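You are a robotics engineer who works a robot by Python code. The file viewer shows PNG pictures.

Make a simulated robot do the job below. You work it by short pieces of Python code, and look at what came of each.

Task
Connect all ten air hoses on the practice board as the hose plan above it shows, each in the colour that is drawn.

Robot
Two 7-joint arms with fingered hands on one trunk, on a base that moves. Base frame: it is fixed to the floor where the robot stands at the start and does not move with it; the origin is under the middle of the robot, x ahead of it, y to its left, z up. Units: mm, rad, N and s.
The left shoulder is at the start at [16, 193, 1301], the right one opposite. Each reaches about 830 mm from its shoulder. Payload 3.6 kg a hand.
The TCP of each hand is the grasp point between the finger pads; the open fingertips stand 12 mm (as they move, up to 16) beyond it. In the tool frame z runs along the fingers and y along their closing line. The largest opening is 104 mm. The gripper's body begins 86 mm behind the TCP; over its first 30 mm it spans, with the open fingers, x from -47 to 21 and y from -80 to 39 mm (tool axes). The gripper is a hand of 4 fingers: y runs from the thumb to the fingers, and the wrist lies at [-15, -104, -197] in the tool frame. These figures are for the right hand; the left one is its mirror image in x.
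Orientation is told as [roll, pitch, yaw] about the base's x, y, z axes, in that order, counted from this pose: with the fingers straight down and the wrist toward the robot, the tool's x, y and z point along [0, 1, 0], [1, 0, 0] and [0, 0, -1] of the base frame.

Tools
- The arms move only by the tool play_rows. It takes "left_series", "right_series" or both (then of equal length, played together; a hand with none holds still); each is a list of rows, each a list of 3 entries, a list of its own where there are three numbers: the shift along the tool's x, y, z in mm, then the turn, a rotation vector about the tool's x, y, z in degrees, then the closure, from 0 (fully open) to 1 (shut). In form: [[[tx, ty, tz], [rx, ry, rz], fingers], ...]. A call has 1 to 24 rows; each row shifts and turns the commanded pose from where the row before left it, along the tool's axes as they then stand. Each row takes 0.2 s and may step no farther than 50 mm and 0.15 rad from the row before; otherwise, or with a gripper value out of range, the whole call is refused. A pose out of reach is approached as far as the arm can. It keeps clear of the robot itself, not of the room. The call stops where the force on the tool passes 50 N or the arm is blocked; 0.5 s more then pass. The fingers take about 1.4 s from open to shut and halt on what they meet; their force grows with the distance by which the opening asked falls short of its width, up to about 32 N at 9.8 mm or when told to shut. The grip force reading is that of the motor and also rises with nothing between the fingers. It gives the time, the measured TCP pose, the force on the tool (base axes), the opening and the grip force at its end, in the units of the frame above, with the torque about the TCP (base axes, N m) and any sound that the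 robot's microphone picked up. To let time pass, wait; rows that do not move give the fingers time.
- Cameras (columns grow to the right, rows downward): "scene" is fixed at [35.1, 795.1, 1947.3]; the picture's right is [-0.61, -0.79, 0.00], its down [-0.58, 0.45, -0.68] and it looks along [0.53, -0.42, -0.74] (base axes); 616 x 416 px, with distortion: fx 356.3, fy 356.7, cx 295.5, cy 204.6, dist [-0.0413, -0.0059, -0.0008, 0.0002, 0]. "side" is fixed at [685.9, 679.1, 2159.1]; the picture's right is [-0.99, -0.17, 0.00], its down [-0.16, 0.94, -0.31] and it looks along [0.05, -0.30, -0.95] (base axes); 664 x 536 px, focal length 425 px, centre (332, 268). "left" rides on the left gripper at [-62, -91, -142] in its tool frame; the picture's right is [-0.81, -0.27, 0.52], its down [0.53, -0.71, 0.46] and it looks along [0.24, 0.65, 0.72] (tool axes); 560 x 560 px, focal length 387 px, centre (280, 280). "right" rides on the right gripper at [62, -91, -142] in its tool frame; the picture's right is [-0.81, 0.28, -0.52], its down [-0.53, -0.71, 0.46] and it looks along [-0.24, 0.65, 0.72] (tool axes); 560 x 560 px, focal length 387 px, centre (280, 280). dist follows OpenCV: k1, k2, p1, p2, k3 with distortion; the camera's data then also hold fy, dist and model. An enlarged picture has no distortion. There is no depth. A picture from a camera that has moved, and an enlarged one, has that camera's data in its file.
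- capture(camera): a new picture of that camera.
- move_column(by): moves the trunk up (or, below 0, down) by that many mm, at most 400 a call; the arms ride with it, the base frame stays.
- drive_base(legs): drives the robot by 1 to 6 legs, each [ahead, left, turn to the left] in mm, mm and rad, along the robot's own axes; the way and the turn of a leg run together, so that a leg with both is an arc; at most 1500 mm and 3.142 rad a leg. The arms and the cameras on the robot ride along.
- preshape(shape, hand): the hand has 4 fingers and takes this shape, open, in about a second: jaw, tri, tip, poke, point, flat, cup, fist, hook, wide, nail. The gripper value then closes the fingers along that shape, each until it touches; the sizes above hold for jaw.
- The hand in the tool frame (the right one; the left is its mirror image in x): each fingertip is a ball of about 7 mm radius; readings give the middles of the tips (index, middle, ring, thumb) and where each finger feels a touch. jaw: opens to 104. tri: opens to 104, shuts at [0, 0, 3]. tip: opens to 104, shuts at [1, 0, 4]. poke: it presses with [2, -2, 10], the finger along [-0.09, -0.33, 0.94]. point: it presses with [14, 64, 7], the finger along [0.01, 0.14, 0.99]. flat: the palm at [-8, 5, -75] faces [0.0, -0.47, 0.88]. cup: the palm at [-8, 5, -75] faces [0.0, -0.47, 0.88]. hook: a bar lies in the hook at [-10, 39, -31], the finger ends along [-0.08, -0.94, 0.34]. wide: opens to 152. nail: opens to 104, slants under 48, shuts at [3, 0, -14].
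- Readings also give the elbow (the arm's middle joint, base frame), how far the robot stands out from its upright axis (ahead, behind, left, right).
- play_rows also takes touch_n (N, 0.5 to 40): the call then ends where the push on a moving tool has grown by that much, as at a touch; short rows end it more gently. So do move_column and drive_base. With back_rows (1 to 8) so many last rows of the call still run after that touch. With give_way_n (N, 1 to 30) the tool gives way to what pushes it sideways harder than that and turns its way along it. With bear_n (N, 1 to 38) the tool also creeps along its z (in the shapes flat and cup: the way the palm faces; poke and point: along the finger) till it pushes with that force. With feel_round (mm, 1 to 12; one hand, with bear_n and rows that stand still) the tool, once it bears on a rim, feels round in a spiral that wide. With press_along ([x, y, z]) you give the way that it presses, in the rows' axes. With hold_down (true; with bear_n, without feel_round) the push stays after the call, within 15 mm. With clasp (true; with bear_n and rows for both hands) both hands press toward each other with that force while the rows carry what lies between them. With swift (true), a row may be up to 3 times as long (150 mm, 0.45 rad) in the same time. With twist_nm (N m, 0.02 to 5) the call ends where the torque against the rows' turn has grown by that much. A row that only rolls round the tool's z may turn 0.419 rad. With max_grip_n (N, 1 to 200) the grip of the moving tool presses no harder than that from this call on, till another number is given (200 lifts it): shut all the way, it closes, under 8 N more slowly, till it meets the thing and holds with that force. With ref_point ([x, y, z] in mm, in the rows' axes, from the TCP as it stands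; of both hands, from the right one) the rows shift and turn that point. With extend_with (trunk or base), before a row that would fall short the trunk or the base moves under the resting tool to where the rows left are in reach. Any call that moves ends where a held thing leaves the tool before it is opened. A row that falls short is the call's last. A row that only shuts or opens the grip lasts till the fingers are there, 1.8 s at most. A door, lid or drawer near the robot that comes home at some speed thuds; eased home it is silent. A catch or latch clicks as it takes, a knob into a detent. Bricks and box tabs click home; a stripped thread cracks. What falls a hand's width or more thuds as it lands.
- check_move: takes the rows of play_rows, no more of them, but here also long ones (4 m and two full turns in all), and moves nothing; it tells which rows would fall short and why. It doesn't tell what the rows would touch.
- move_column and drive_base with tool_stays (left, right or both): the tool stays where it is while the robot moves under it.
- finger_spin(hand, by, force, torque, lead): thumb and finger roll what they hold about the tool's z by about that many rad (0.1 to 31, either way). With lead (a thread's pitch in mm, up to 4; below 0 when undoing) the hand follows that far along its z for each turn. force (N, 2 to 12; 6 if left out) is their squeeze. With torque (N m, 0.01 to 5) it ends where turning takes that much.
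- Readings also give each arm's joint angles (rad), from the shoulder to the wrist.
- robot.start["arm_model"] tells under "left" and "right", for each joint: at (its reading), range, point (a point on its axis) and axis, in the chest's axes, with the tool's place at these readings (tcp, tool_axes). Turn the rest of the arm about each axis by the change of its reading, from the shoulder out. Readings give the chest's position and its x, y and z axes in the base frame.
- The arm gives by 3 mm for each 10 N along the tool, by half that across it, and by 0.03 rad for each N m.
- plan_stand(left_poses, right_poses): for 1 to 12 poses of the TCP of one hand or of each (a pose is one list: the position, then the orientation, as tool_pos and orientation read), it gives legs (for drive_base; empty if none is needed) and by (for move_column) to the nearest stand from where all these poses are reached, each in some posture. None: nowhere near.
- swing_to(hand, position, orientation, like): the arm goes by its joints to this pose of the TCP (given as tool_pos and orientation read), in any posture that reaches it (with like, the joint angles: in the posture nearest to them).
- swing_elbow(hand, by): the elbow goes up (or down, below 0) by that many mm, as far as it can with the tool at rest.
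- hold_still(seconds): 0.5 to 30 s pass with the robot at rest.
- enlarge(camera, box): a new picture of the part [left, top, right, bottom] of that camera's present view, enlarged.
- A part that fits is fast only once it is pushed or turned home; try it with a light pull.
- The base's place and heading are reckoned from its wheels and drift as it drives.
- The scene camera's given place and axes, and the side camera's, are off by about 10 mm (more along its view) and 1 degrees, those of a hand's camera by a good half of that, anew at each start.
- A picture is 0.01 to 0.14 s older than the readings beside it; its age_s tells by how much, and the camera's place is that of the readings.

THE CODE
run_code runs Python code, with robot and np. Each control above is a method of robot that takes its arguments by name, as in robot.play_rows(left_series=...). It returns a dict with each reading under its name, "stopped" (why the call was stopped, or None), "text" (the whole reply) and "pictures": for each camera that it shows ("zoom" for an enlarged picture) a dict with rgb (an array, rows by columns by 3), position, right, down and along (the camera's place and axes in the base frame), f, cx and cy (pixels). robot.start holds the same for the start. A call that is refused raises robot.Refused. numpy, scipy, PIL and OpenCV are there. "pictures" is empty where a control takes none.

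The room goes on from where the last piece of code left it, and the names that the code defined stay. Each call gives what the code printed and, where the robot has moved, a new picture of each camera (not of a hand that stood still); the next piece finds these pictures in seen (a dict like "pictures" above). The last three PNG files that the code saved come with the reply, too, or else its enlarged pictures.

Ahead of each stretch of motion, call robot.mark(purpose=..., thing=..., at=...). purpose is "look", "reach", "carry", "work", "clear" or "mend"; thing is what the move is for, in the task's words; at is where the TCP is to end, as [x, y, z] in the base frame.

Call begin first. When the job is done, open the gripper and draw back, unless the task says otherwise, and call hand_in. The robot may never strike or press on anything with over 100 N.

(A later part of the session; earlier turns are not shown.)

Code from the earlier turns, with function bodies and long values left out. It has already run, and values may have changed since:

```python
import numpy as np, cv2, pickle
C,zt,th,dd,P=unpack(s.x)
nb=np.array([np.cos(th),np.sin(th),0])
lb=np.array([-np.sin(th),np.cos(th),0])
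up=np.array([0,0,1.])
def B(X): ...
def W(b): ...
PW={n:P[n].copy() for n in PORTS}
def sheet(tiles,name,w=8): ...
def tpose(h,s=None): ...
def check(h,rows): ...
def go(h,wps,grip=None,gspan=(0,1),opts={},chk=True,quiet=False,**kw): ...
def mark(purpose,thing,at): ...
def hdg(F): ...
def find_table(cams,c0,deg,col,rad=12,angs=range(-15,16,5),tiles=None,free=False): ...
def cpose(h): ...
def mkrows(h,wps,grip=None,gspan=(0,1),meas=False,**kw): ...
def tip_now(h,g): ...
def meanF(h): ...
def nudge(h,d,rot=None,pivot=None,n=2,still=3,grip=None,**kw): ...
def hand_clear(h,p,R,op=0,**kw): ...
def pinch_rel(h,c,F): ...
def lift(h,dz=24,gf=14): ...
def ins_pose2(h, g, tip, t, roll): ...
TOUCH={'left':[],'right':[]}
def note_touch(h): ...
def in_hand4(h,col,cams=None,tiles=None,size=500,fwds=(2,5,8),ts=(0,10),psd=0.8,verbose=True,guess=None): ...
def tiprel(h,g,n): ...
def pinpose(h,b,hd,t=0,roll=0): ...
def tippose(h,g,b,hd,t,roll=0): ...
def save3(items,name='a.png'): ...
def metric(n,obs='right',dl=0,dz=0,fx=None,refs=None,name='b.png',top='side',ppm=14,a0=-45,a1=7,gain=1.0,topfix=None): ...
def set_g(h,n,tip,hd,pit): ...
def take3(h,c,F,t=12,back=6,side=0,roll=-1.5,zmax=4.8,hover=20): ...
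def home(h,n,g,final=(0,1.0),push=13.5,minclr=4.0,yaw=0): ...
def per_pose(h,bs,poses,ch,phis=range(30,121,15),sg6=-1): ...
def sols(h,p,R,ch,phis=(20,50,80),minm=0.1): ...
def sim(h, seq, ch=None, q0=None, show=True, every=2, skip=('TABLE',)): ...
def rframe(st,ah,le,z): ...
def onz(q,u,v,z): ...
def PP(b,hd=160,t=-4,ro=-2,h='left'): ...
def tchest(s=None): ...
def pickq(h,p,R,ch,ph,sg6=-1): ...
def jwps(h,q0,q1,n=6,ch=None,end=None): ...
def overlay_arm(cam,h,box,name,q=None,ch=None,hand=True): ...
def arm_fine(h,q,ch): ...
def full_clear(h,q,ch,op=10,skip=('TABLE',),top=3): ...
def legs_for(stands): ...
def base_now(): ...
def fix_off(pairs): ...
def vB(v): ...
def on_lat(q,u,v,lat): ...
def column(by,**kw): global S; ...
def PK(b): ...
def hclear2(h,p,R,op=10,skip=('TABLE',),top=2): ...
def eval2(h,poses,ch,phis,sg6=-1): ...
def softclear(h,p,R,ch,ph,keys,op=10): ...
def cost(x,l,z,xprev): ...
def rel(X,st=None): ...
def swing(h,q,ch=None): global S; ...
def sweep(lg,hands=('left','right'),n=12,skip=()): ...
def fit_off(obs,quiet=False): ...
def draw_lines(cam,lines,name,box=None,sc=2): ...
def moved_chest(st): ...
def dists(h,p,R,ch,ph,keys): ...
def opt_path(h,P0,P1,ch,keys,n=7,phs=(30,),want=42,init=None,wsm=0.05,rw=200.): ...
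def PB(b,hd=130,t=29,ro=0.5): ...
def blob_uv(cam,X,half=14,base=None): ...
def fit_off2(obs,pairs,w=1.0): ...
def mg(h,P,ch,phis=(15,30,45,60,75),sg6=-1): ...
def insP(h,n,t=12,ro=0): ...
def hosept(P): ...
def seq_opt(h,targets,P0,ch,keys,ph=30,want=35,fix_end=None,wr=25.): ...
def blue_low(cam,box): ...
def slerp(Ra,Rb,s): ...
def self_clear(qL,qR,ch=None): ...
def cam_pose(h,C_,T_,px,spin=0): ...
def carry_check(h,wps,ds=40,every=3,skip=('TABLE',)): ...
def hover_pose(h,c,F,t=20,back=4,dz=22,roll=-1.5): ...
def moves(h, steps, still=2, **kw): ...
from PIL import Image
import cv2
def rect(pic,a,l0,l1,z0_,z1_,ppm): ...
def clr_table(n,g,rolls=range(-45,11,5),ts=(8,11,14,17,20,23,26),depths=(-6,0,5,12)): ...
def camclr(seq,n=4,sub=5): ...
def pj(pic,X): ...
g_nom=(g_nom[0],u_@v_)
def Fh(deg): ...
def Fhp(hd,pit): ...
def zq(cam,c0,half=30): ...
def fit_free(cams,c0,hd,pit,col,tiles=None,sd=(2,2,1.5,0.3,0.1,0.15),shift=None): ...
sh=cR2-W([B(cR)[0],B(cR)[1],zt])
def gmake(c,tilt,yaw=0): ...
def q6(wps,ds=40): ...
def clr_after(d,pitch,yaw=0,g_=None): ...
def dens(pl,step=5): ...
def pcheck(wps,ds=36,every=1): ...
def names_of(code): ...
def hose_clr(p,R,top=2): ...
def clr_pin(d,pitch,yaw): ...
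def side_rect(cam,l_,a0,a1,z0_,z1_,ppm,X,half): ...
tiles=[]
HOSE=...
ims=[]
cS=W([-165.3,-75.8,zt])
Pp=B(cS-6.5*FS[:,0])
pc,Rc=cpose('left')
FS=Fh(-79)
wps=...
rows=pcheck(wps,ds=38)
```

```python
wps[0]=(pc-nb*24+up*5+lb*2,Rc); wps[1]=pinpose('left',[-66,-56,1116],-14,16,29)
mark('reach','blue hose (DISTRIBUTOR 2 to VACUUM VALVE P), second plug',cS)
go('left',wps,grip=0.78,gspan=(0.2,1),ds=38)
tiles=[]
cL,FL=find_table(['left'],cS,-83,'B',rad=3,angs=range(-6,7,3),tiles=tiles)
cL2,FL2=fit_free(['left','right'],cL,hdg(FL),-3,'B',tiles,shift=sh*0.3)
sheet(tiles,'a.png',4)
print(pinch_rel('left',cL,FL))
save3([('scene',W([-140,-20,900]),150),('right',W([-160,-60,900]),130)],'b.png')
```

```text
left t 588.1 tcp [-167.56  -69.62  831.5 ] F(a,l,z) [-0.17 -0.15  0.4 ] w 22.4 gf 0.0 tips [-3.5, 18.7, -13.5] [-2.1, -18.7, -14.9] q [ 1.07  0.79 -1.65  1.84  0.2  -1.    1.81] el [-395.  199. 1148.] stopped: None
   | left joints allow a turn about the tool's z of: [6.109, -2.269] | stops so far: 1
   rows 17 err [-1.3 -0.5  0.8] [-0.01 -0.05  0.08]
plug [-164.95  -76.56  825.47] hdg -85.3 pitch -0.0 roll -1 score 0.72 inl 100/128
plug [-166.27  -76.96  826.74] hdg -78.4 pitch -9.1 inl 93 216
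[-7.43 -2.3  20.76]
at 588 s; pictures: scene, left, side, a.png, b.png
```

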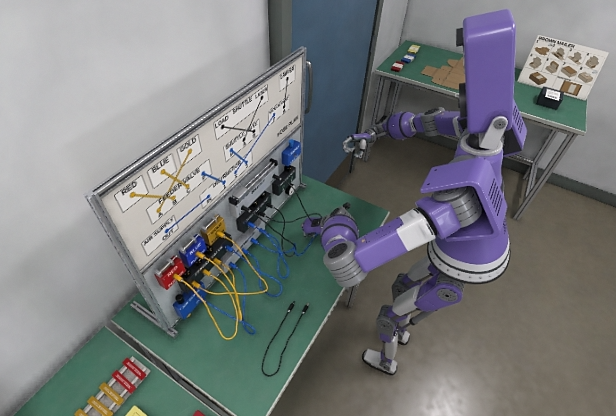

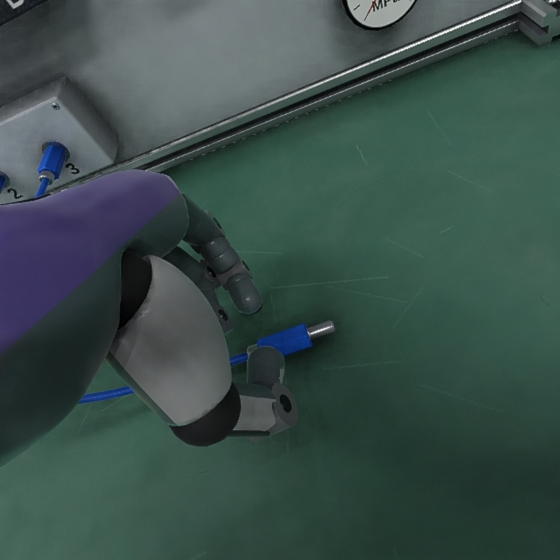

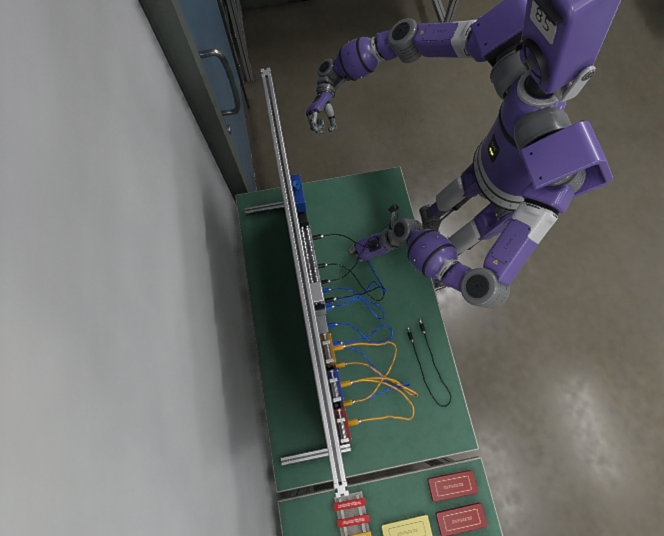

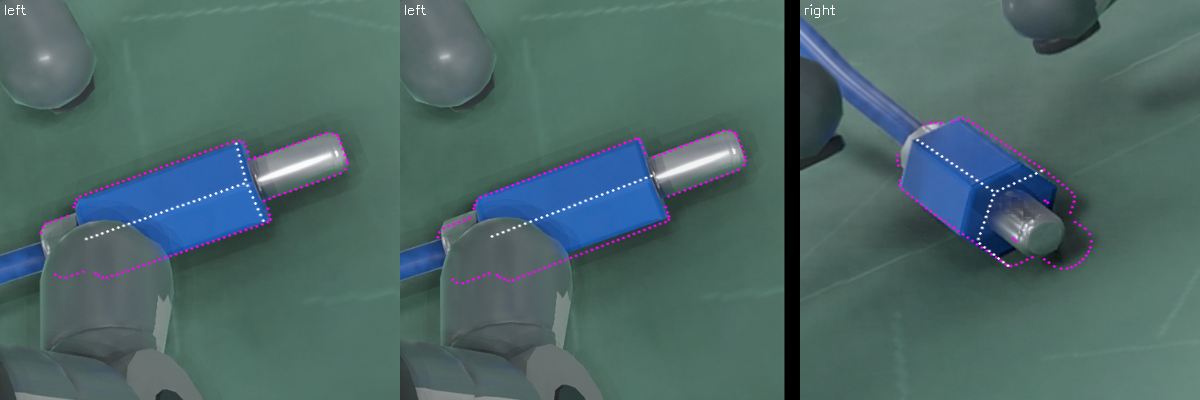

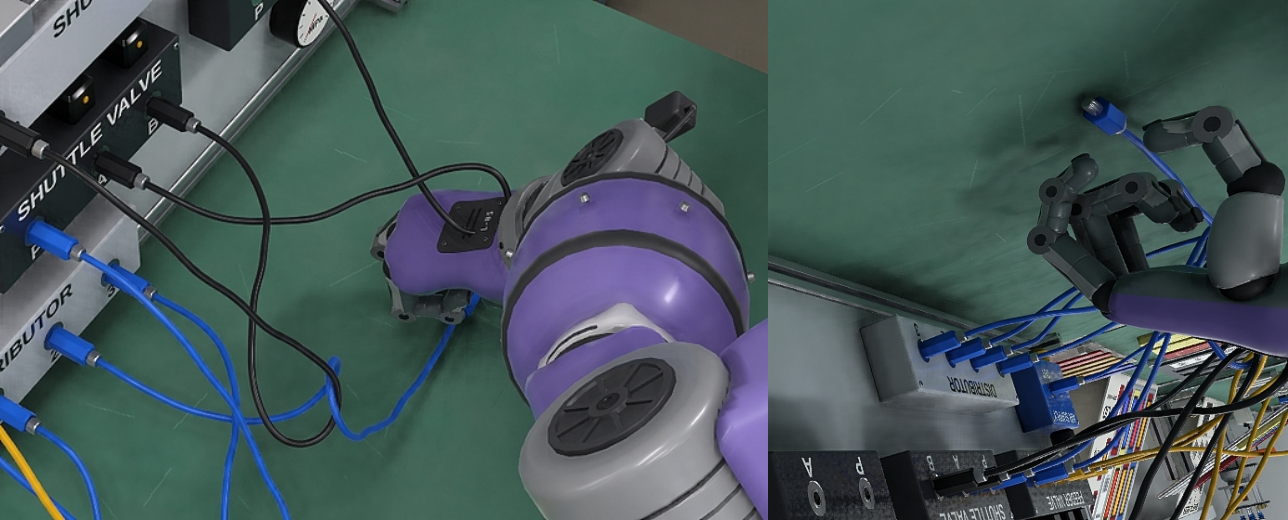

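```python
cT=W([-165.9,-76.8,zt])
ok=take3('left',cT,Fh(-80),t=11,back=6.8,side=0,roll=0.5,hover=12)
print(ok)
if ok is not False:
    mark('carry','blue hose plug to VACUUM VALVE P',PW['VV_P']-nb*20)
    lift('left',16,gf=22)
    TOUCH['left']=[];note_touch('left')
    tiles=[]; g=in_hand4('left','B',cams=['left'],tiles=tiles,ts=(5,10,15,20)); sheet(tiles,'a.png',3)
```

```text
low: pinch rel [-5.7 -0.1  4.7] [-0.2, -0.1, -0.1] None
pressed: pinch rel [-6.2  1.3  1.8] [-0.08  0.32  2.44] [[-1.0, 18.1, -6.9], None, None, [2.2, -20.9, -7.4]]
shut: pinch rel [-5.9  1.3  2.1] w 9.9 gf 5.2 [-3.0, 10.1, -13.1] [-1.4, -14.9, -15.2] [[-2.4, 7.9, -10.3], None, None, [-1.1, -9.5, -11.0]]
True
left t 592.3 tcp [-165.37  -69.51  828.2 ] F(a,l,z) [ 0.34 -0.24  0.7 ] w 6.7 gf 9.9 tips [-4.1, 9.0, -14.0] [-3.3, -12.9, -16.0] q [ 1.09  0.78 -1.67  1.83  0.2  -0.99  1.78] el [-391.  200. 1147.] stopped: None
   | left_touch: [[-3.4, 4.3, -15.2], -, -, [-2.7, -6.9, -14.5]] | left joints allow a turn about the tool's z of: [6.109, -2.269] | stops so far: 1
in hand ['left'] seat [ -3.3   -1.3  -14.85] c [ -8.09  -2.34 -13.17] tip [-32.21  -4.63  -7.02] tilt 14.3 yaw -5.3 | tip world [-164.72 -100.14  841.21] hdg -85.6 pitch -3.4 score 157 inl 143/204
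    runners-up [(157, -0.0), (156, -0.0), (152, 0.0), (151, -0.0), (151, -0.0)]
at 592 s; pictures: scene, left, side, a.png
```

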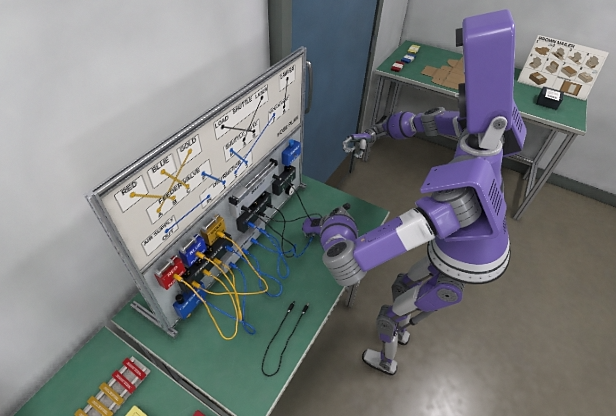

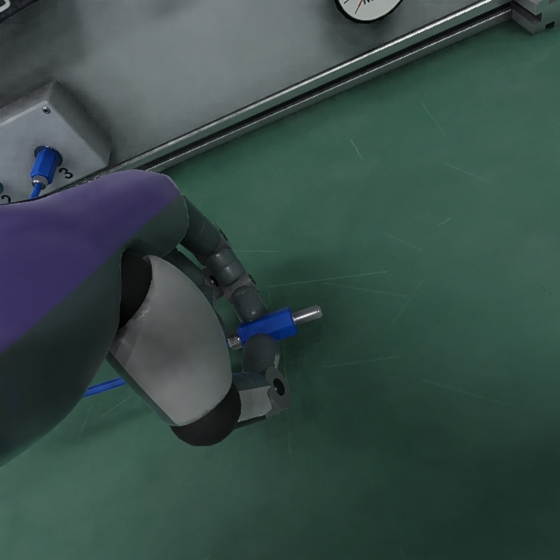

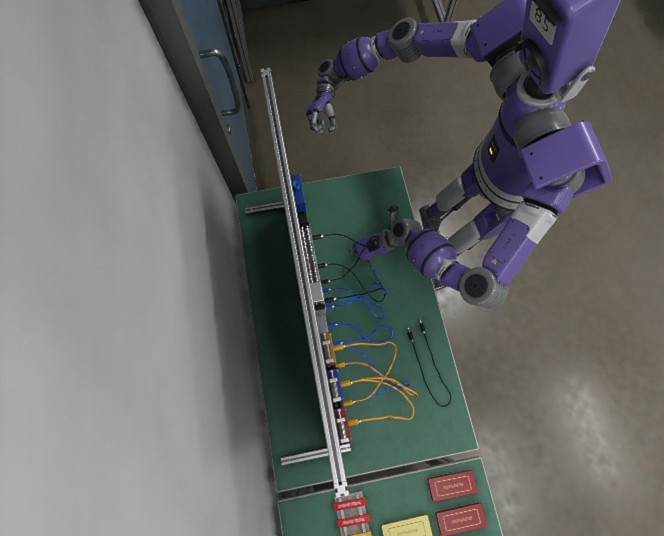

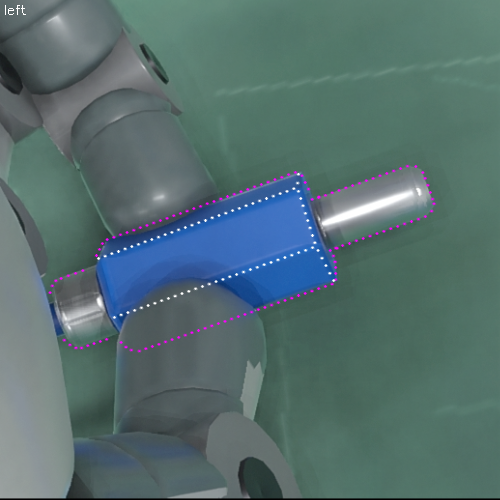

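```python
HOSE.pop('B1',None)
clr_table('VV_P',g,rolls=[-35,-30,-25,-20],ts=(11,14,17,20,23))
for ro,t_ in ((-25,17),(-28,18),(-22,18)): print(ro,t_,mg('left',ins_pose2('left',g,PW['VV_P']+nb*12,t_,ro),tchest()),mg('left',ins_pose2('left',g,PW['VV_P']-nb*15,t_,ro),tchest()))
wps=[tippose('left',g,[-150,-140,860],-78,12,0),tippose('left',g,[-105,-150,915],-52,14,-8),tippose('left',g,[-58,-122,966],-22,17,-19),ins_pose2('left',g,PW['VV_P']-nb*14,18,-25)]
rows=pcheck(wps,ds=30)
print(check('left',rows)[1][:150])
```

```text
roll -35: |t11  -8.9 PANEL/cam |t14  -1.2 PANEL/cam |t17   6.5 PANEL/cam |t20   8.8 VV/th |t23   8.6 VV/th
roll -30: |t11  -8.9 PANEL/cam |t14  -1.2 PANEL/cam |t17   6.5 PANEL/cam |t20   8.8 VV/th |t23   8.6 VV/th
roll -25: |t11  -8.9 PANEL/cam |t14  -1.2 PANEL/cam |t17   6.5 PANEL/cam |t20   8.8 VV/th |t23   8.6 VV/th
roll -20: |t11  -8.9 PANEL/cam |t14  -1.2 PANEL/cam |t17   2.3 GRIPB/cam |t20   2.1 GRIPB/cam |t23   3.7 GRIPB/cam
-25 17 0.04 0.07
-28 18 -1.0 0.08
-22 18 0.14 0.07
0 [-161.  -83.  834.] [(129, 'plugSV_B', 'palm')] [(-10, 'K1', 'flange'), (100, 'K2', 'palm')]
1 [-153. -105.  846.] [(116, 'GAUGE', 'iPIP')] [(-1, 'K1', 'palm'), (105, 'K2', 'palm')]
2 [-144. -113.  859.] [(109, 'GAUGE', 'iPIP')] [(6, 'K1', 'palm'), (102, 'K2', 'palm')]
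3 [-135. -116.  873.] [(97, 'VV', 'iPIP')] [(9, 'K1', 'palm'), (100, 'K2', 'palm')]
4 [-127. -119.  887.] [(87, 'VV', 'iPIP')] [(15, 'K1', 'palm'), (99, 'K2', 'palm')]
5 [-118. -121.  901.] [(79, 'VV', 'iPIP')] [(22, 'K1', 'palm'), (100, 'K2', 'palm')]
6 [-110. -118.  913.] [(74, 'VV', 'iPIP')] [(22, 'K1', 'palm'), (96, 'K2', 'iPIP')]
7 [-102. -114.  924.] [(71, 'VV', 'iPIP')] [(21, 'K1', 'palm'), (88, 'K2', 'iPIP')]
8 [ -93. -109.  935.] [(68, 'VV', 'iPIP')] [(21, 'K1', 'palm'), (81, 'K2', 'iPIP')]
9 [ -85. -105.  946.] [(65, 'VV', 'iPIP')] [(21, 'K1', 'palm'), (78, 'K2', 'iPIP')]
10 [ -76. -101.  954.] [(62, 'VV', 'iPIP')] [(22, 'K1', 'r'), (75, 'K2', 'iPIP')]
11 [-66. -98. 957.] [(57, 'VV', 'iPIP')] [(24, 'K1', 'r'), (73, 'K2', 'iPIP')]
12 [-56. -96. 960.] [(49, 'VV', 'i')] [(26, 'K1', 'palm'), (72, 'K2', 'iPIP')]
13 [-46. -93. 963.] [(27, 'GRIPB', 'cam')] [(30, 'K1', 'palm'), (71, 'K2', 'iPIP')]
14 [-43. -92. 964.] [(19, 'GRIPB', 'cam')] [(32, 'K1', 'palm'), (71, 'K2', 'iPIP')]
q6 (np.float64(-1.99), 17.6, 19.5, 15)
every row is in reach
left fingertips at the last pose, as now bent (base frame): [[743.0, 194.0, 979.0], [731.0, 159.0, 1009.0], [716.0, 149.0, 1008.
at 592 s; pictures: scene, side
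```

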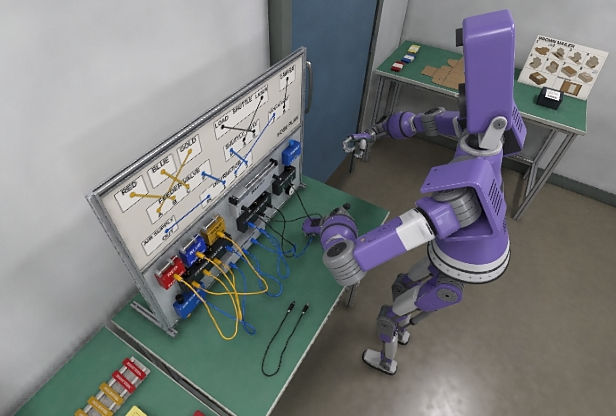

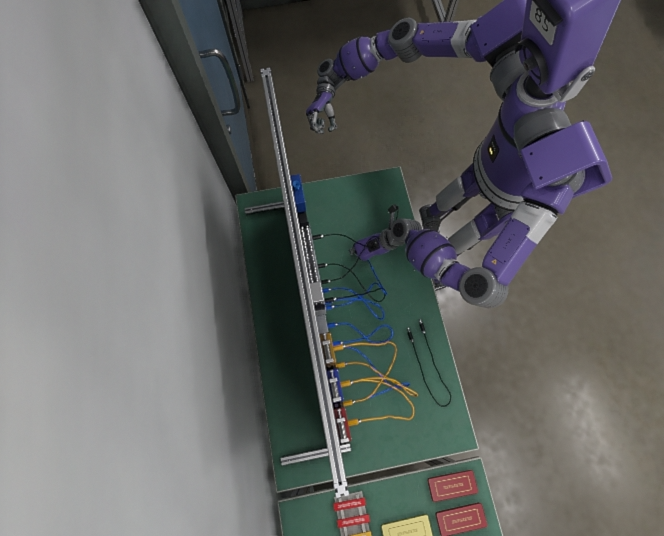

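```python
print(q6(wps,30)[4][-1500:])
for ro,t_ in ((-23,18),(-25,18),(-27,18),(-23,21)):
    w2=wps[:3]+[ins_pose2('left',g,PW['VV_P']-nb*14,t_,ro),ins_pose2('left',g,PW['VV_P']+nb*24,t_,ro)]
    rows,seq=mkrows('left',w2,ds=30)
    print(ro,t_,check('left',rows)[1][:200].replace('\n',' | '))
print([ (j['range']) for j in robot.start['arm_model']['left']['joints']] if isinstance(robot.start['arm_model']['left'],dict) and 'joints' in robot.start['arm_model']['left'] else robot.start['arm_model']['left'])
```

```text
'GAUGE', 'iPIP')] el [-367.  163. 1135.]
   3 [-135. -116.  873.] [ 1.1   0.59 -1.58  1.84  0.17 -1.36  1.97] e 0.0 [(97.3, 'VV', 'iPIP')] el [-361.  150. 1130.]
   4 [-127. -119.  887.] [ 1.1   0.54 -1.55  1.82  0.16 -1.49  2.04] e 0.0 [(87.1, 'VV', 'iPIP')] el [-354.  135. 1126.]
   5 [-118. -121.  901.] [ 1.11  0.48 -1.52  1.8   0.14 -1.61  2.1 ] e 0.0 [(79.2, 'VV', 'iPIP')] el [-347.  118. 1123.]
   6 [-110. -118.  913.] [ 1.11  0.43 -1.51  1.76  0.12 -1.72  2.15] e 0.0 [(74.3, 'VV', 'iPIP')] el [-341.  102. 1121.]
   7 [-102. -114.  924.] [ 1.12  0.37 -1.49  1.7   0.11 -1.82  2.19] e 0.0 [(71.1, 'VV', 'iPIP')] el [-335.   86. 1121.]
   8 [ -93. -109.  935.] [ 1.13  0.32 -1.47  1.63  0.1  -1.91  2.23] e 0.0 [(68.3, 'VV', 'iPIP')] el [-329.   69. 1122.]
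   9 [ -85. -106.  946.] [ 1.15  0.26 -1.45  1.55  0.09 -1.99  2.27] e 1.1 [(64.8, 'VV', 'iPIP')] el [-323.   51. 1124.]
   10 [ -69. -112.  950.] [ 1.19  0.19 -1.46  1.43  0.12 -1.99  2.34] e 13.1 [(53.7, 'VV', 'iPIP')] el [-314.   31. 1132.]
   11 [ -57. -112.  951.] [ 1.25  0.12 -1.52  1.28  0.23 -1.99  2.44] e 17.6 [(45.6, 'VV', 'iPIP')] el [-303.    9. 1148.]
   12 [ -48. -106.  954.] [ 1.34  0.04 -1.62  1.1   0.4  -1.99  2.55] e 14.2 [(41.3, 'VV', 'iDIP')] el [-293.  -18. 1169.]
   13 [-42. -97. 960.] [ 1.38 -0.07 -1.69  0.87  0.51 -1.99  2.6 ] e 6.4 [(28.0, 'GRIPB', 'cam')] el [-291.  -51. 1182.]
   14 [-42. -93. 963.] [ 1.39 -0.12 -1.71  0.76  0.54 -1.99  2.6 ] e 1.7 [(19.5, 'GRIPB', 'cam')] el [-293.  -65. 1185.]

-23 18 every row is in reach | left fingertips at the last pose, as now bent (base frame): [[778.0, 208.0, 979.0], [766.0, 174.0, 1009.0], [751.0, 164.0, 1008.0], [786.0, 189.0, 972.0]]
-25 18 left hand would fall short: row 16 (row 16: joint 2 at its end (1 is at the shoulder); short by 7.0 mm and 0.0 rad; the last pose is in reach with the trunk moved by -100.0 mm; with extend_with the ro
-27 18 left hand would fall short: row 16 (row 16: the arm is stretched; short by 11.0 mm and 0.0 rad; the last pose is in reach with the trunk moved by -100.0 mm; with extend_with the robot looks for a plac
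-23 21 every row is in reach | left fingertips at the last pose, as now bent (base frame): [[778.0, 209.0, 977.0], [764.0, 174.0, 1006.0], [749.0, 165.0, 1005.0], [786.0, 189.0, 971.0]]
{'at': [0.37559, 1.83993, 0.51801, 1.94849, 1.81322, -1.52873, 0.50056], 'range': [[-1.15192, 2.96706], [-0.40143, 2.56563], [-2.56563, 2.56563], [0.03491, 2.51327], [-2.86234, 2.86234], [-2.00713, 2.00713], [-3.00197, 3.00197]], 'point': [[20.0, 124.6, 0.0], [20.0, 192.6, 0.0], [10.9, 282.8, 23.1], [8.0, 489.5, 99.4], [69.7, 470.2, 171.2], [192.0, 376.6, 292.2], [232.6, 376.6, 255.0]], 'axis': [[0.0, -1.0, 0.0], [0.9303, 0.0, 0.3668], [0.0975, -0.964, -0.2473], [0.7679, 0.231, -0.5975], [-0.6245, 0.4779, -0.6177], [-0.3231, -0.8782, -0.3528], [-0.7367, -0.0006, 0.6762]], 'slides': [False, False, False, False, False, False, False], 'tcp': [330.6, 361.7, 117.2], 'tool_axes': [[-0.0017, 1.0, -0.001], [0.9834, 0.0018, 0.1814], [0.1814, -0.0006, -0.9834]]}
at 592 s; pictures: scene, side
```

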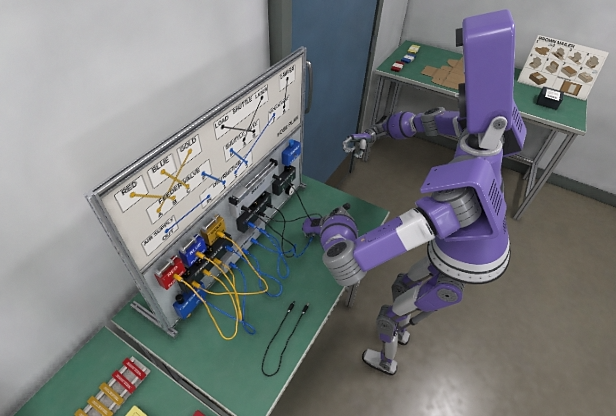

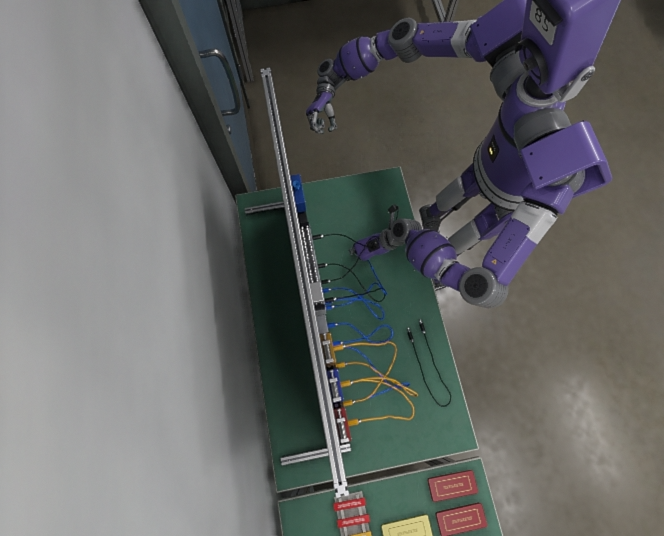

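```python
for ro in (-23,-10,-5,0,5,10,14,17,20,24):
    s='roll %3d'%ro
    for t_ in (14,17,20,23,26):
        P=ins_pose2('left',g,PW['VV_P']+nb*14,t_,ro); P5=ins_pose2('left',g,PW['VV_P']+nb*4,t_,ro)
        c=hand_clear('left',*P,top=1)[0]; c5=hand_clear('left',*P5,top=1)[0]
        hc=min(hose_clr(*ins_pose2('left',g,PW['VV_P']+nb*d_,t_,ro))[0][0] for d_ in (-15,0,12))
        s+=' | t%d %3.0f/%3.0f %s h%d m%.2f'%(t_,c5[0],c[0],c[1][:5],hc,mg('left',ins_pose2('left',g,PW['VV_P']-nb*5,t_,ro),tchest()))
    print(s)
```

```text
roll -23 | t14   7/ -3 PANEL h32 m0.07 | t17   8/  4 PANEL h31 m0.10 | t20   9/  7 VV h29 m0.12 | t23  13/  7 VV h28 m0.14 | t26  16/  6 VV h28 m0.16
roll -10 | t14 -14/-14 GRIPB h21 m0.06 | t17  -9/-14 GRIPB h20 m0.08 | t20  -2/-12 GRIPB h20 m0.10 | t23   6/ -4 GRIPB h20 m0.12 | t26  13/  4 GRIPB h21 m0.14
roll  -5 | t14  -5/ -5 GRIPB h17 m0.08 | t17  -5/ -5 GRIPB h17 m0.09 | t20  -2/ -6 GRIPB h17 m0.10 | t23   5/ -4 GRIPB h18 m0.12 | t26  12/  2 GRIPB h19 m0.14
roll   0 | t14  -9/ -9 CUP h13 m0.12 | t17  -7/ -9 CUP h13 m0.13 | t20   0/ -9 CUP h14 m0.14 | t23   8/ -2 CUP h15 m0.14 | t26  15/  6 CUP h16 m0.15
roll   5 | t14 -14/-15 CUP h9 m0.16 | t17  -7/-15 CUP h10 m0.17 | t20  -1/-10 CUP h11 m0.18 | t23   7/ -3 CUP h13 m0.19 | t26  14/  4 CUP h14 m0.18
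roll  10 | t14  -6/ -6 CUP h6 m0.21 | t17  -5/ -6 CUP h7 m0.22 | t20  -0/ -6 CUP h9 m0.23 | t23   7/ -3 CUP h11 m0.21 | t26  14/  4 CUP h13 m0.17
roll  14 | t14  -0/ -3 PANEL h4 m0.26 | t17  -0/ -0 CUP h6 m0.27 | t20   3/ -1 CUP h8 m0.25 | t23   9/  1 CUP h10 m0.20 | t26  15/  6 CUP h12 m0.21
roll  17 | t14   7/ -3 PANEL h3 m0.29 | t17   7/  4 PANEL h5 m0.30 | t20   9/  7 VV h7 m0.24 | t23  13/  7 VV h9 m0.22 | t26  16/  6 VV h12 m0.24
roll  20 | t14   7/ -3 PANEL h2 m0.33 | t17  14/  4 PANEL h4 m0.29 | t20  17/  7 VV h6 m0.24 | t23  17/  7 VV h9 m0.26 | t26  16/  6 VV h11 m0.27
roll  24 | t14   7/ -3 PANEL h1 m0.35 | t17  14/  4 PANEL h3 m0.29 | t20  17/  7 VV h6 m0.29 | t23  17/  7 VV h8 m0.30 | t26  16/  6 VV h10 m0.26
at 592 s; pictures: none, as the robot has not moved
```

```python
P=ins_pose2('left',g,PW['VV_P']-nb*14,17,20); x=P[1]@g[1][:,0]; print('plug dir',vB(x).round(3),hand_clear('left',*ins_pose2('left',g,PW['VV_P']+nb*14,17,20),top=5))
wps=[tippose('left',g,[-150,-142,858],-78,12,1),tippose('left',g,[-105,-162,912],-52,14,7),tippose('left',g,[-55,-132,964],-20,16,15),P]
rows=pcheck(wps,ds=30)
w2=wps+[ins_pose2('left',g,PW['VV_P']+nb*24,17,20)]
print(check('left',mkrows('left',w2,ds=30)[0])[1][:150])
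```

```text
plug dir [1.   0.01 0.05] [(4.5, 'PANEL', 'cam'), (6.9, 'VV', 'th'), (13.0, 'GRIPB', 'thb'), (16.0, 'CUP', 'cam'), (20.4, 'SOL-160', 'thb')]
0 [-161.  -83.  834.] [(129, 'plugSV_B', 'palm')] [(-11, 'K1', 'flange'), (101, 'K2', 'palm')]
1 [-153. -107.  844.] [(115, 'GAUGE', 'iPIP')] [(-1, 'K1', 'palm'), (106, 'K2', 'palm')]
2 [-145. -117.  857.] [(106, 'GAUGE', 'iPIP')] [(8, 'K1', 'palm'), (104, 'K2', 'palm')]
3 [-137. -124.  870.] [(100, 'VV', 'iPIP')] [(10, 'K1', 'palm'), (101, 'K2', 'palm')]
4 [-129. -131.  884.] [(89, 'VV', 'iPIP')] [(20, 'K1', 'palm'), (100, 'K2', 'palm')]
5 [-120. -135.  897.] [(80, 'VV', 'iPIP')] [(30, 'K1', 'palm'), (99, 'K2', 'palm')]
6 [-112. -134.  908.] [(73, 'VV', 'iPIP')] [(26, 'K1', 'palm'), (95, 'K2', 'palm')]
7 [-104. -130.  919.] [(67, 'VV', 'iPIP')] [(20, 'K1', 'palm'), (90, 'K2', 'palm')]
8 [ -96. -127.  930.] [(63, 'VV', 'iPIP')] [(15, 'K1', 'palm'), (87, 'K2', 'iPIP')]
9 [ -88. -124.  940.] [(60, 'VV', 'iPIP')] [(11, 'K1', 'palm'), (78, 'K2', 'iPIP')]
10 [ -78. -120.  949.] [(58, 'VV', 'iPIP')] [(8, 'K1', 'palm'), (71, 'K2', 'iPIP')]
11 [ -68. -115.  953.] [(50, 'CUP', 'cam')] [(5, 'K1', 'palm'), (64, 'K2', 'iPIP')]
12 [ -57. -111.  957.] [(35, 'CUP', 'cam')] [(4, 'K1', 'palm'), (57, 'K2', 'iPIP')]
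13 [ -47. -106.  961.] [(23, 'CUP', 'cam')] [(4, 'K1', 'palm'), (52, 'K2', 'iPIP')]
14 [ -43. -104.  962.] [(22, 'CUP', 'cam')] [(4, 'K1', 'palm'), (50, 'K2', 'iPIP')]
q6 (np.float64(-1.81), 0.0, 22.1, 15)
every row is in reach
left fingertips at the last pose, as now bent (base frame): [[779.0, 207.0, 971.0], [757.0, 199.0, 1013.0], [742.0, 189.0, 1015.
at 592 s; pictures: scene, side
```

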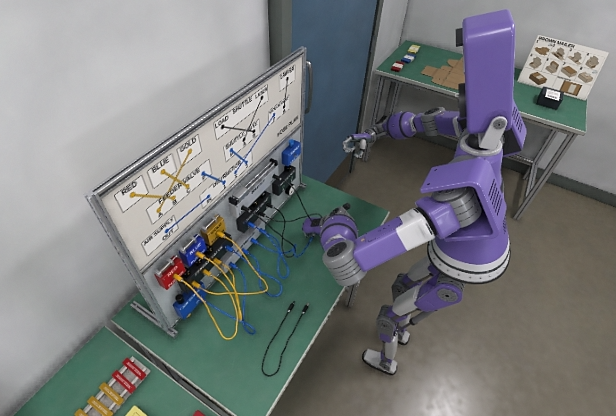

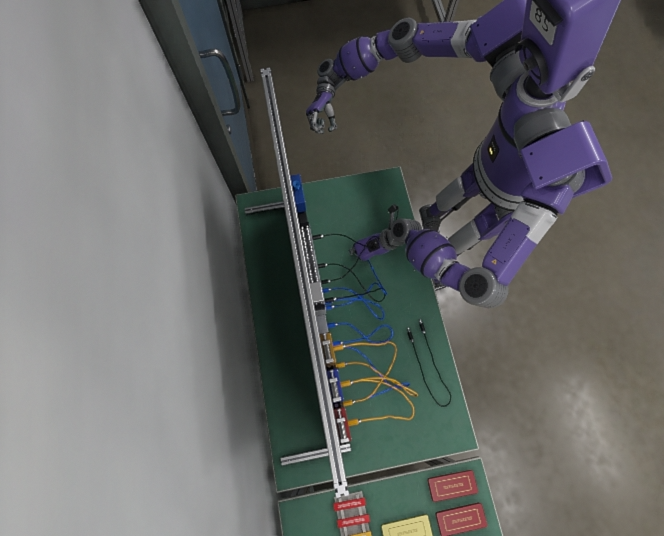

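```python
mark('carry','blue hose plug to VACUUM VALVE P',wps[-1][0])
go('left',wps,ds=30,opts=dict(max_grip_n=24))
metric('VV_P',obs='right',refs=['VV_P','VV_A'],name='b.png',ppm=18,gain=1.3)
save3([('scene',W([-120,0,930]),170),('side',W([-120,0,930]),170)],'a.png')
```

```text
left t 595.8 tcp [ -43.97 -101.66  961.4 ] F(a,l,z) [-0.37 -0.39 -0.3 ] w 5.2 gf 11.2 tips [-4.1, 8.2, -13.7] [-2.4, -12.6, -14.7] q [ 1.23  0.3  -1.12  1.33  0.67 -1.8   2.62] el [-305.   68. 1154.] stopped: None
   | left_touch: [[-3.7, 3.5, -13.3], -, -, [-2.7, -7.3, -13.6]] | left joints allow a turn about the tool's z of: [6.283, -1.222] | stops so far: 1
   rows 15 err [-1.8  2.3 -0.9] [-0.06  0.05  0.33]
ring fix right [('VV_P', 82), ('VV_A', 85)] [ 1.22 -1.02 -3.17]
at 596 s; pictures: scene, left, side, b.png, a.png
```

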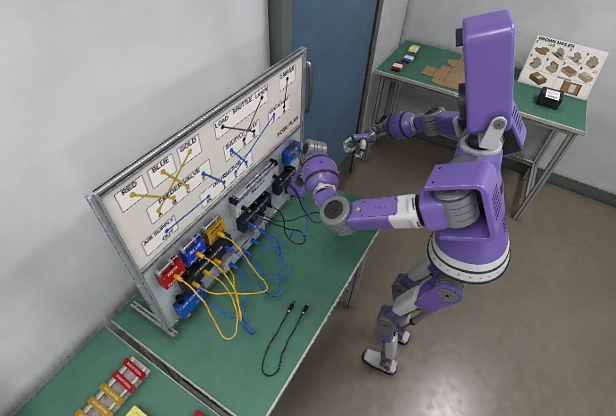

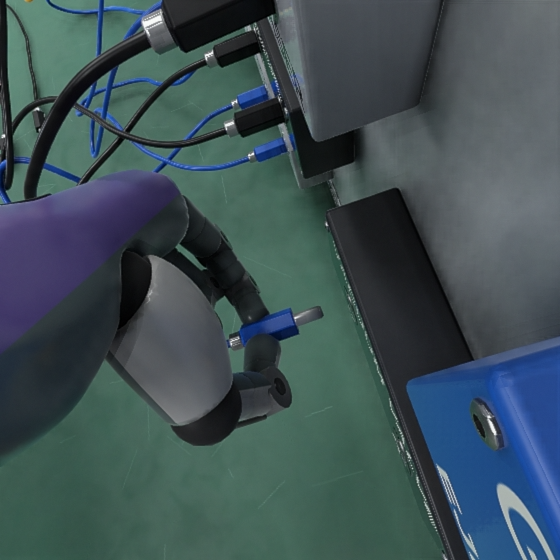

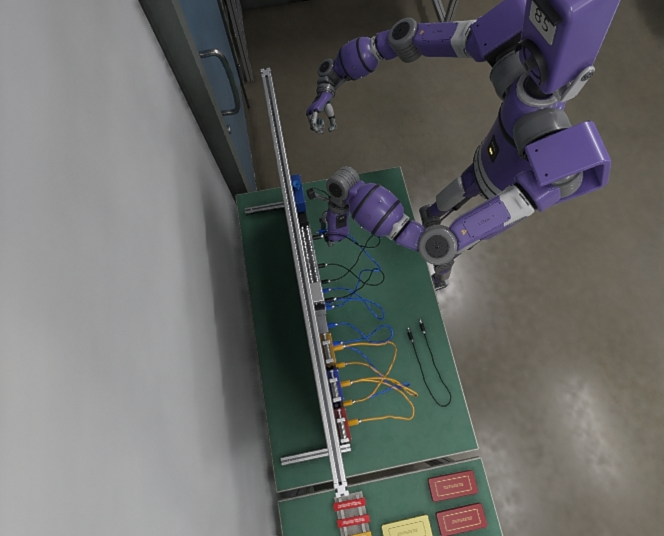

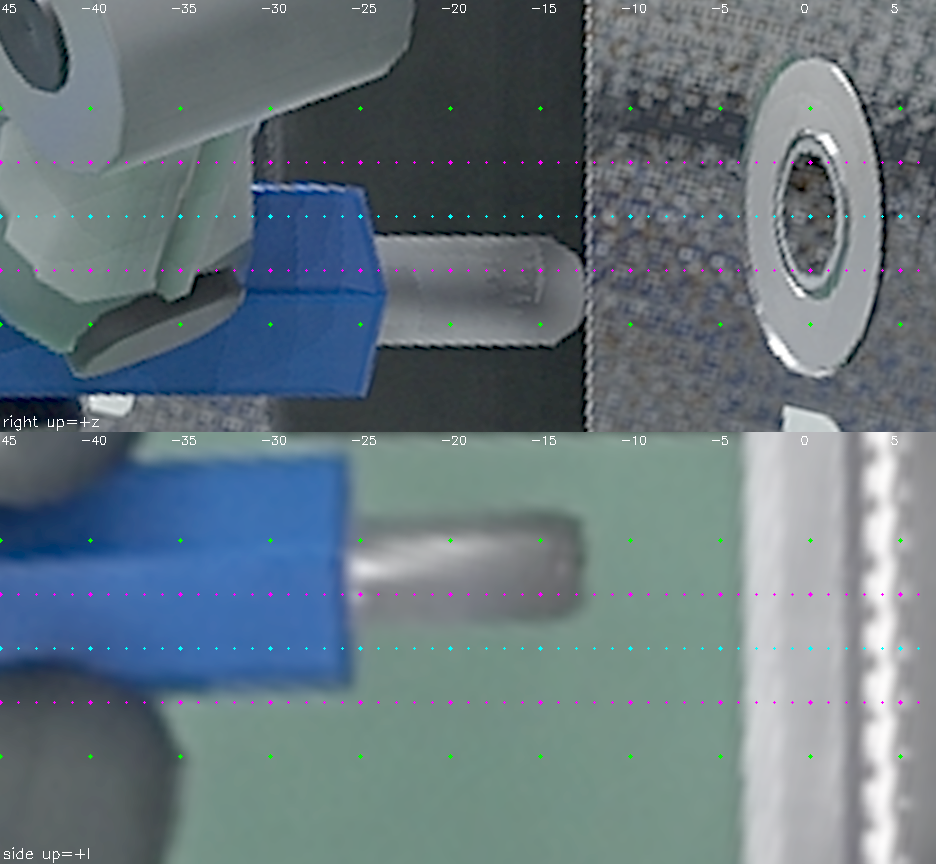

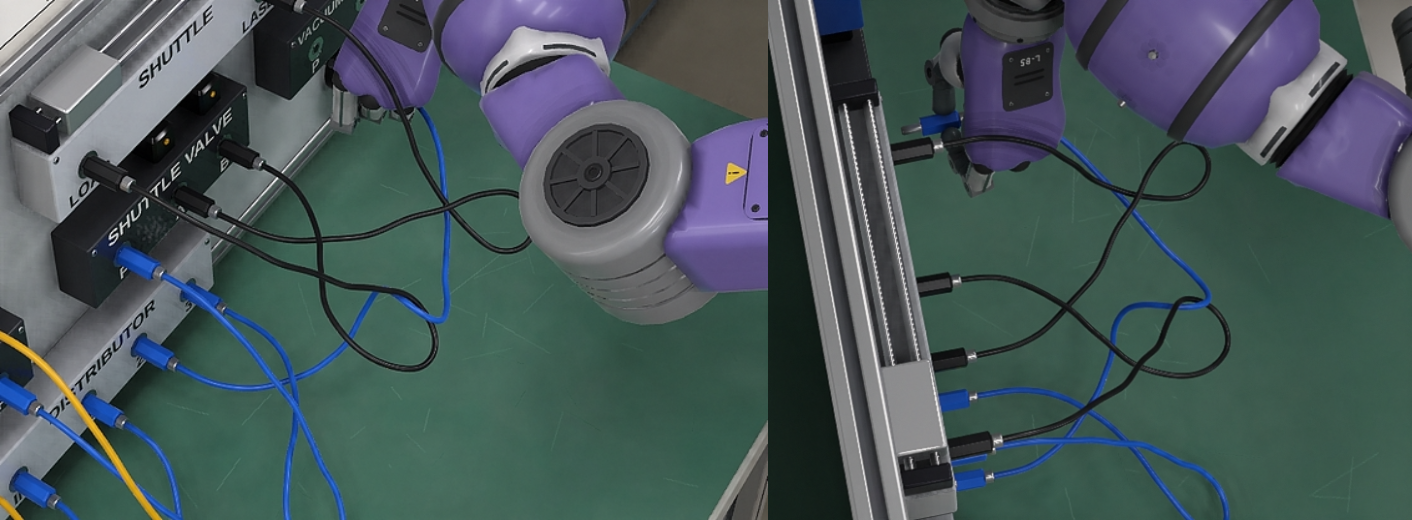

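```python
g=set_g('left','VV_P',[-12.3,2.3,-4.35],1.5,0)
mark('work','blue hose plug into VACUUM VALVE P',tpose('left')[0]+nb*24+up*4)
nudge('left',[9.8,-2.3,4.3],rot=[0,-1.5,-1],pivot=tip_now('left',g),n=3,still=2,max_grip_n=24)
metric('VV_P',obs='right',refs=['VV_P','VV_A'],name='b.png',ppm=18,gain=1.3)
print(hand_clear('left',*tpose('left'),top=3))
```

```text
moved [11.51 -1.04  4.9 ] F [ 0.16 -0.04 -0.29] gf 10.2 w 5.3 tips [-3.8, 8.1, -13.4] [-2.4, -12.6, -14.7]  []
ring fix right [('VV_P', 71), ('VV_A', 85)] [ 2.   -0.09 -2.92]
[(23.5, 'CUP', 'cam'), (24.8, 'VV', 'th'), (26.6, 'PANEL', 'cam')]
at 597 s; pictures: scene, left, side, b.png
```

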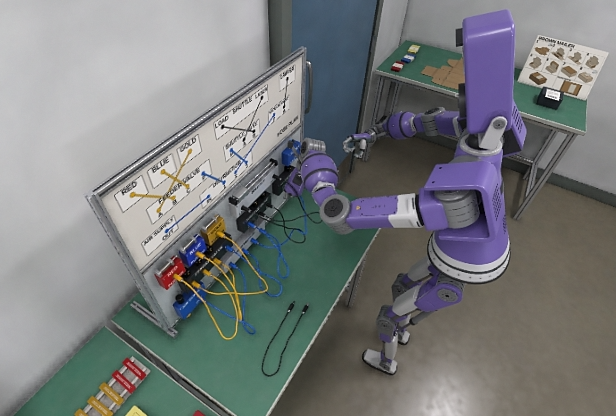

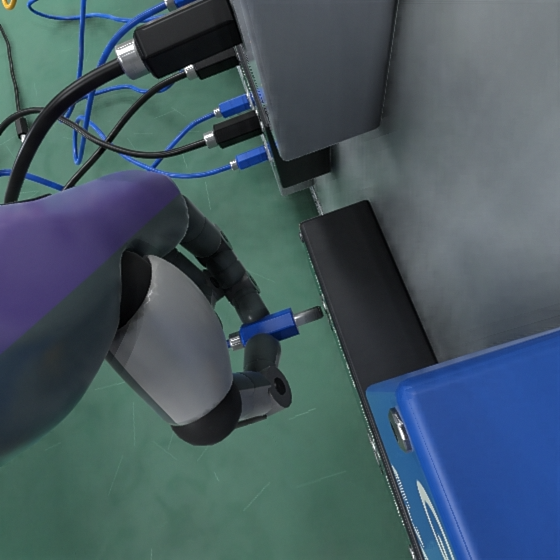

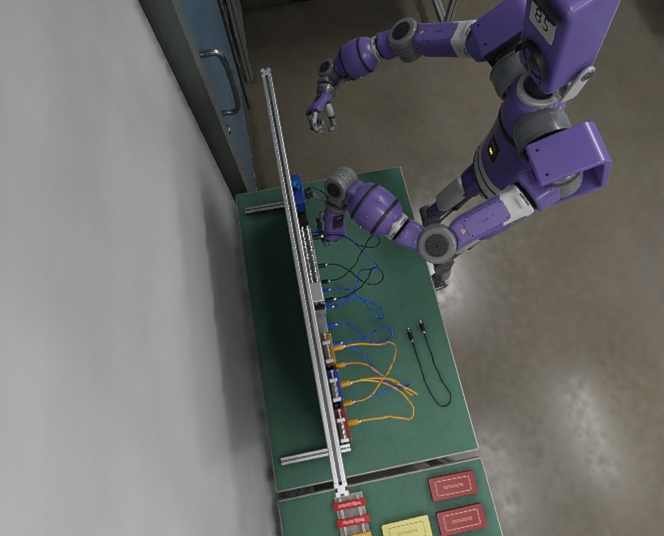

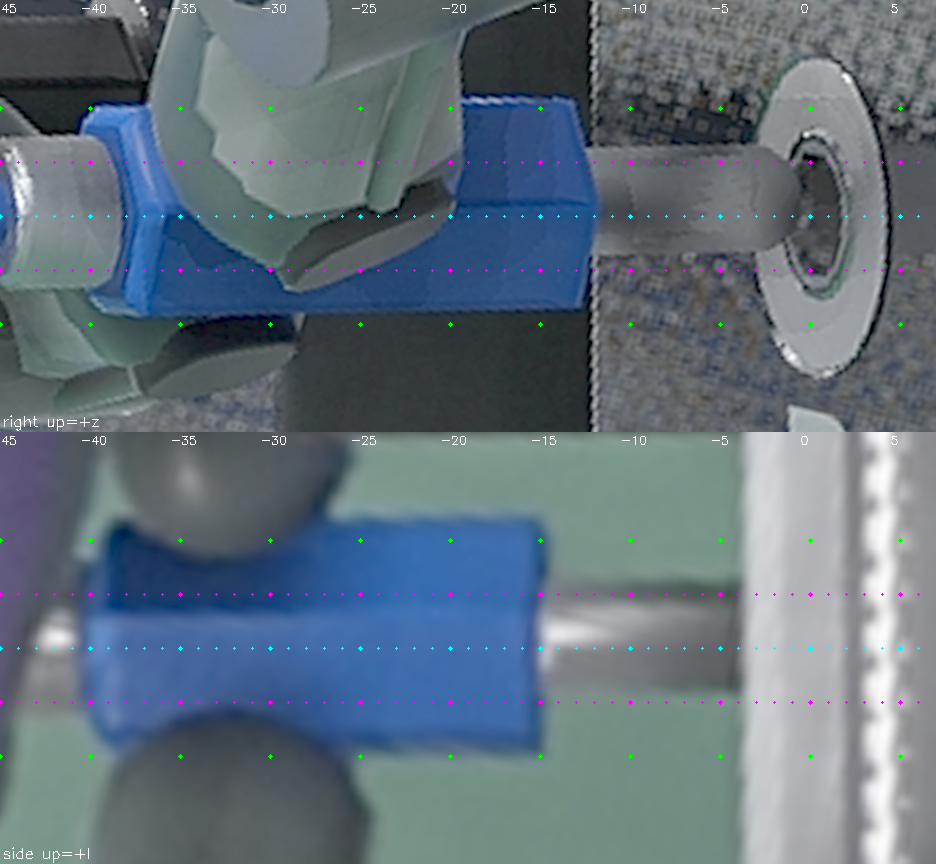

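```python
g=set_g('left','VV_P',[-2.0,0.5,1.15],0.5,1.3)
moves('left',[[0.6,-0.5,-1.15],[2.4,0,0],[2.4,0,0.1],[2.1,0,0.1]],still=2,touch_n=8,max_grip_n=26)
t_=tiprel('left',g,'VV_P'); F_=meanF('left'); print(t_,F_,hand_clear('left',*tpose('left'),top=3))
metric('VV_P',obs='right',refs=['VV_A'],name='b.png',ppm=18,gain=1.3)
```

```text
moved [ 8.4 -0.5 -4.7] F [-3.1  0.6 -0.2] w 5.5 gf 25.5 None []
[ 6.4   0.03 -3.55] [-3.11  0.6  -0.2 ] [(16.4, 'VV', 'th'), (18.1, 'CUP', 'cam'), (18.2, 'PANEL', 'cam')]
ring fix right [('VV_A', 85)] [ 1.63 -1.03 -2.84]
at 599 s; pictures: scene, left, side, b.png
```

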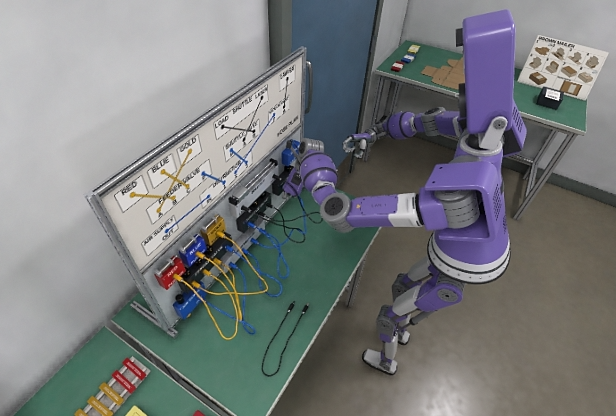

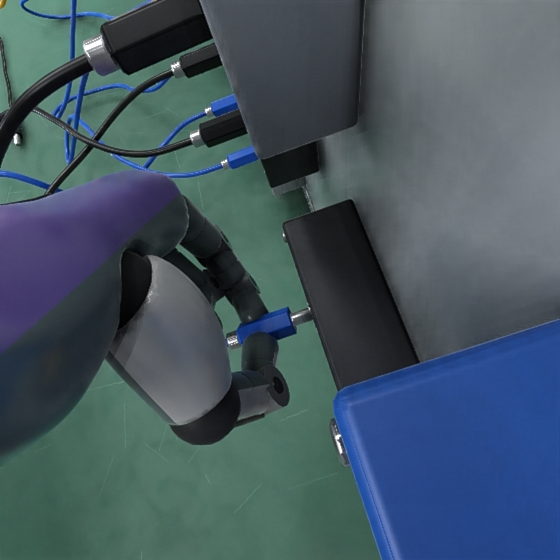

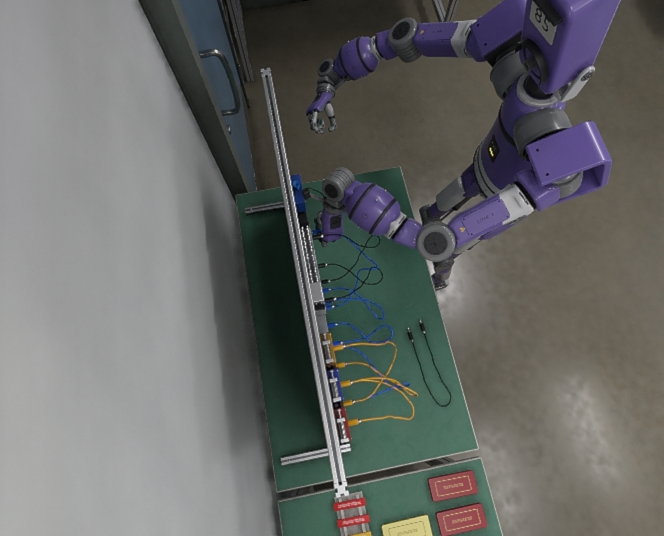

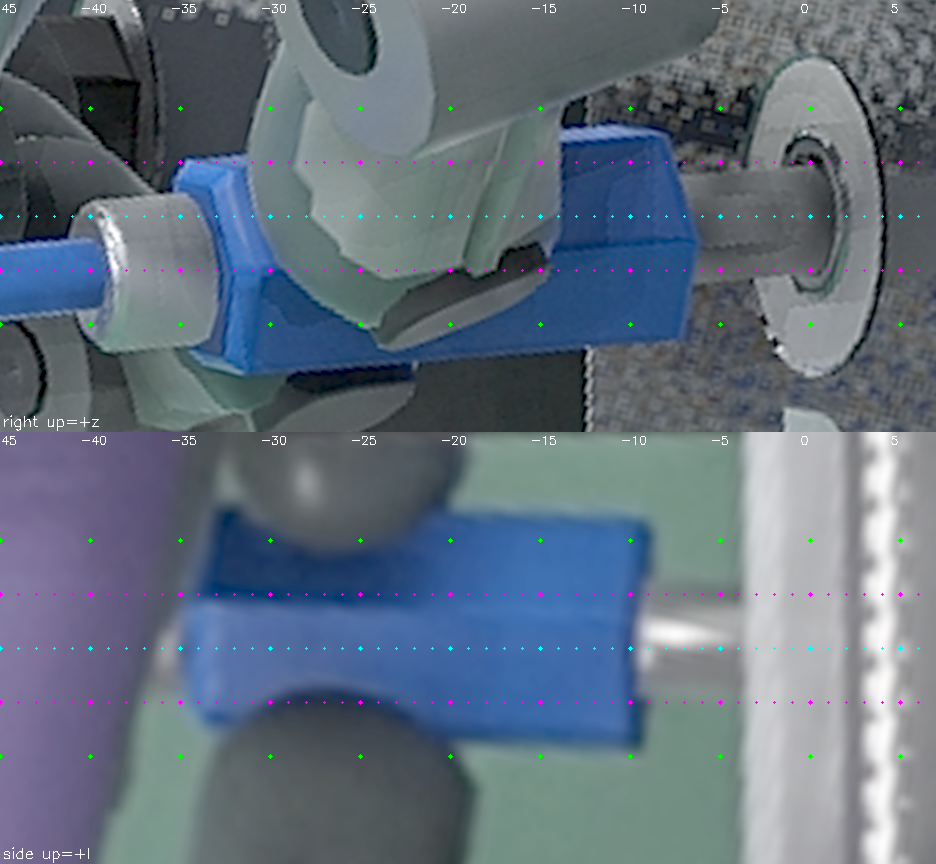

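```python
g=set_g('left','VV_P',[3.8,0,0],-1.5,4.5)
print(home('left','VV_P',g,final=(-0.3,1.8),push=16.5,minclr=5))
metric('VV_P',obs='right',refs=['VV_A'],name='b.png',ppm=18,gain=1.3)
```

```text
lean 0.0 [(5.0, 'PANEL', 'cam'), (18.1, 'CUP', 'cam')]
moved [10.83 -1.95  3.6 ] F [-18.75   2.15  -1.14] gf 31.8 w 5.3 tips [-4.2, 9.8, -13.7] [-0.5, -10.3, -17.5]  ['heard: snap']
by pose [14.66 -1.83  3.52] [(5.3, 'VV', 'th'), (6.7, 'PANEL', 'cam'), (11.8, 'GRIPB', 'thb')]
True
ring fix right [('VV_A', 84)] [ 0.62 -0.51 -2.57]
at 600 s; pictures: scene, left, side, b.png
```

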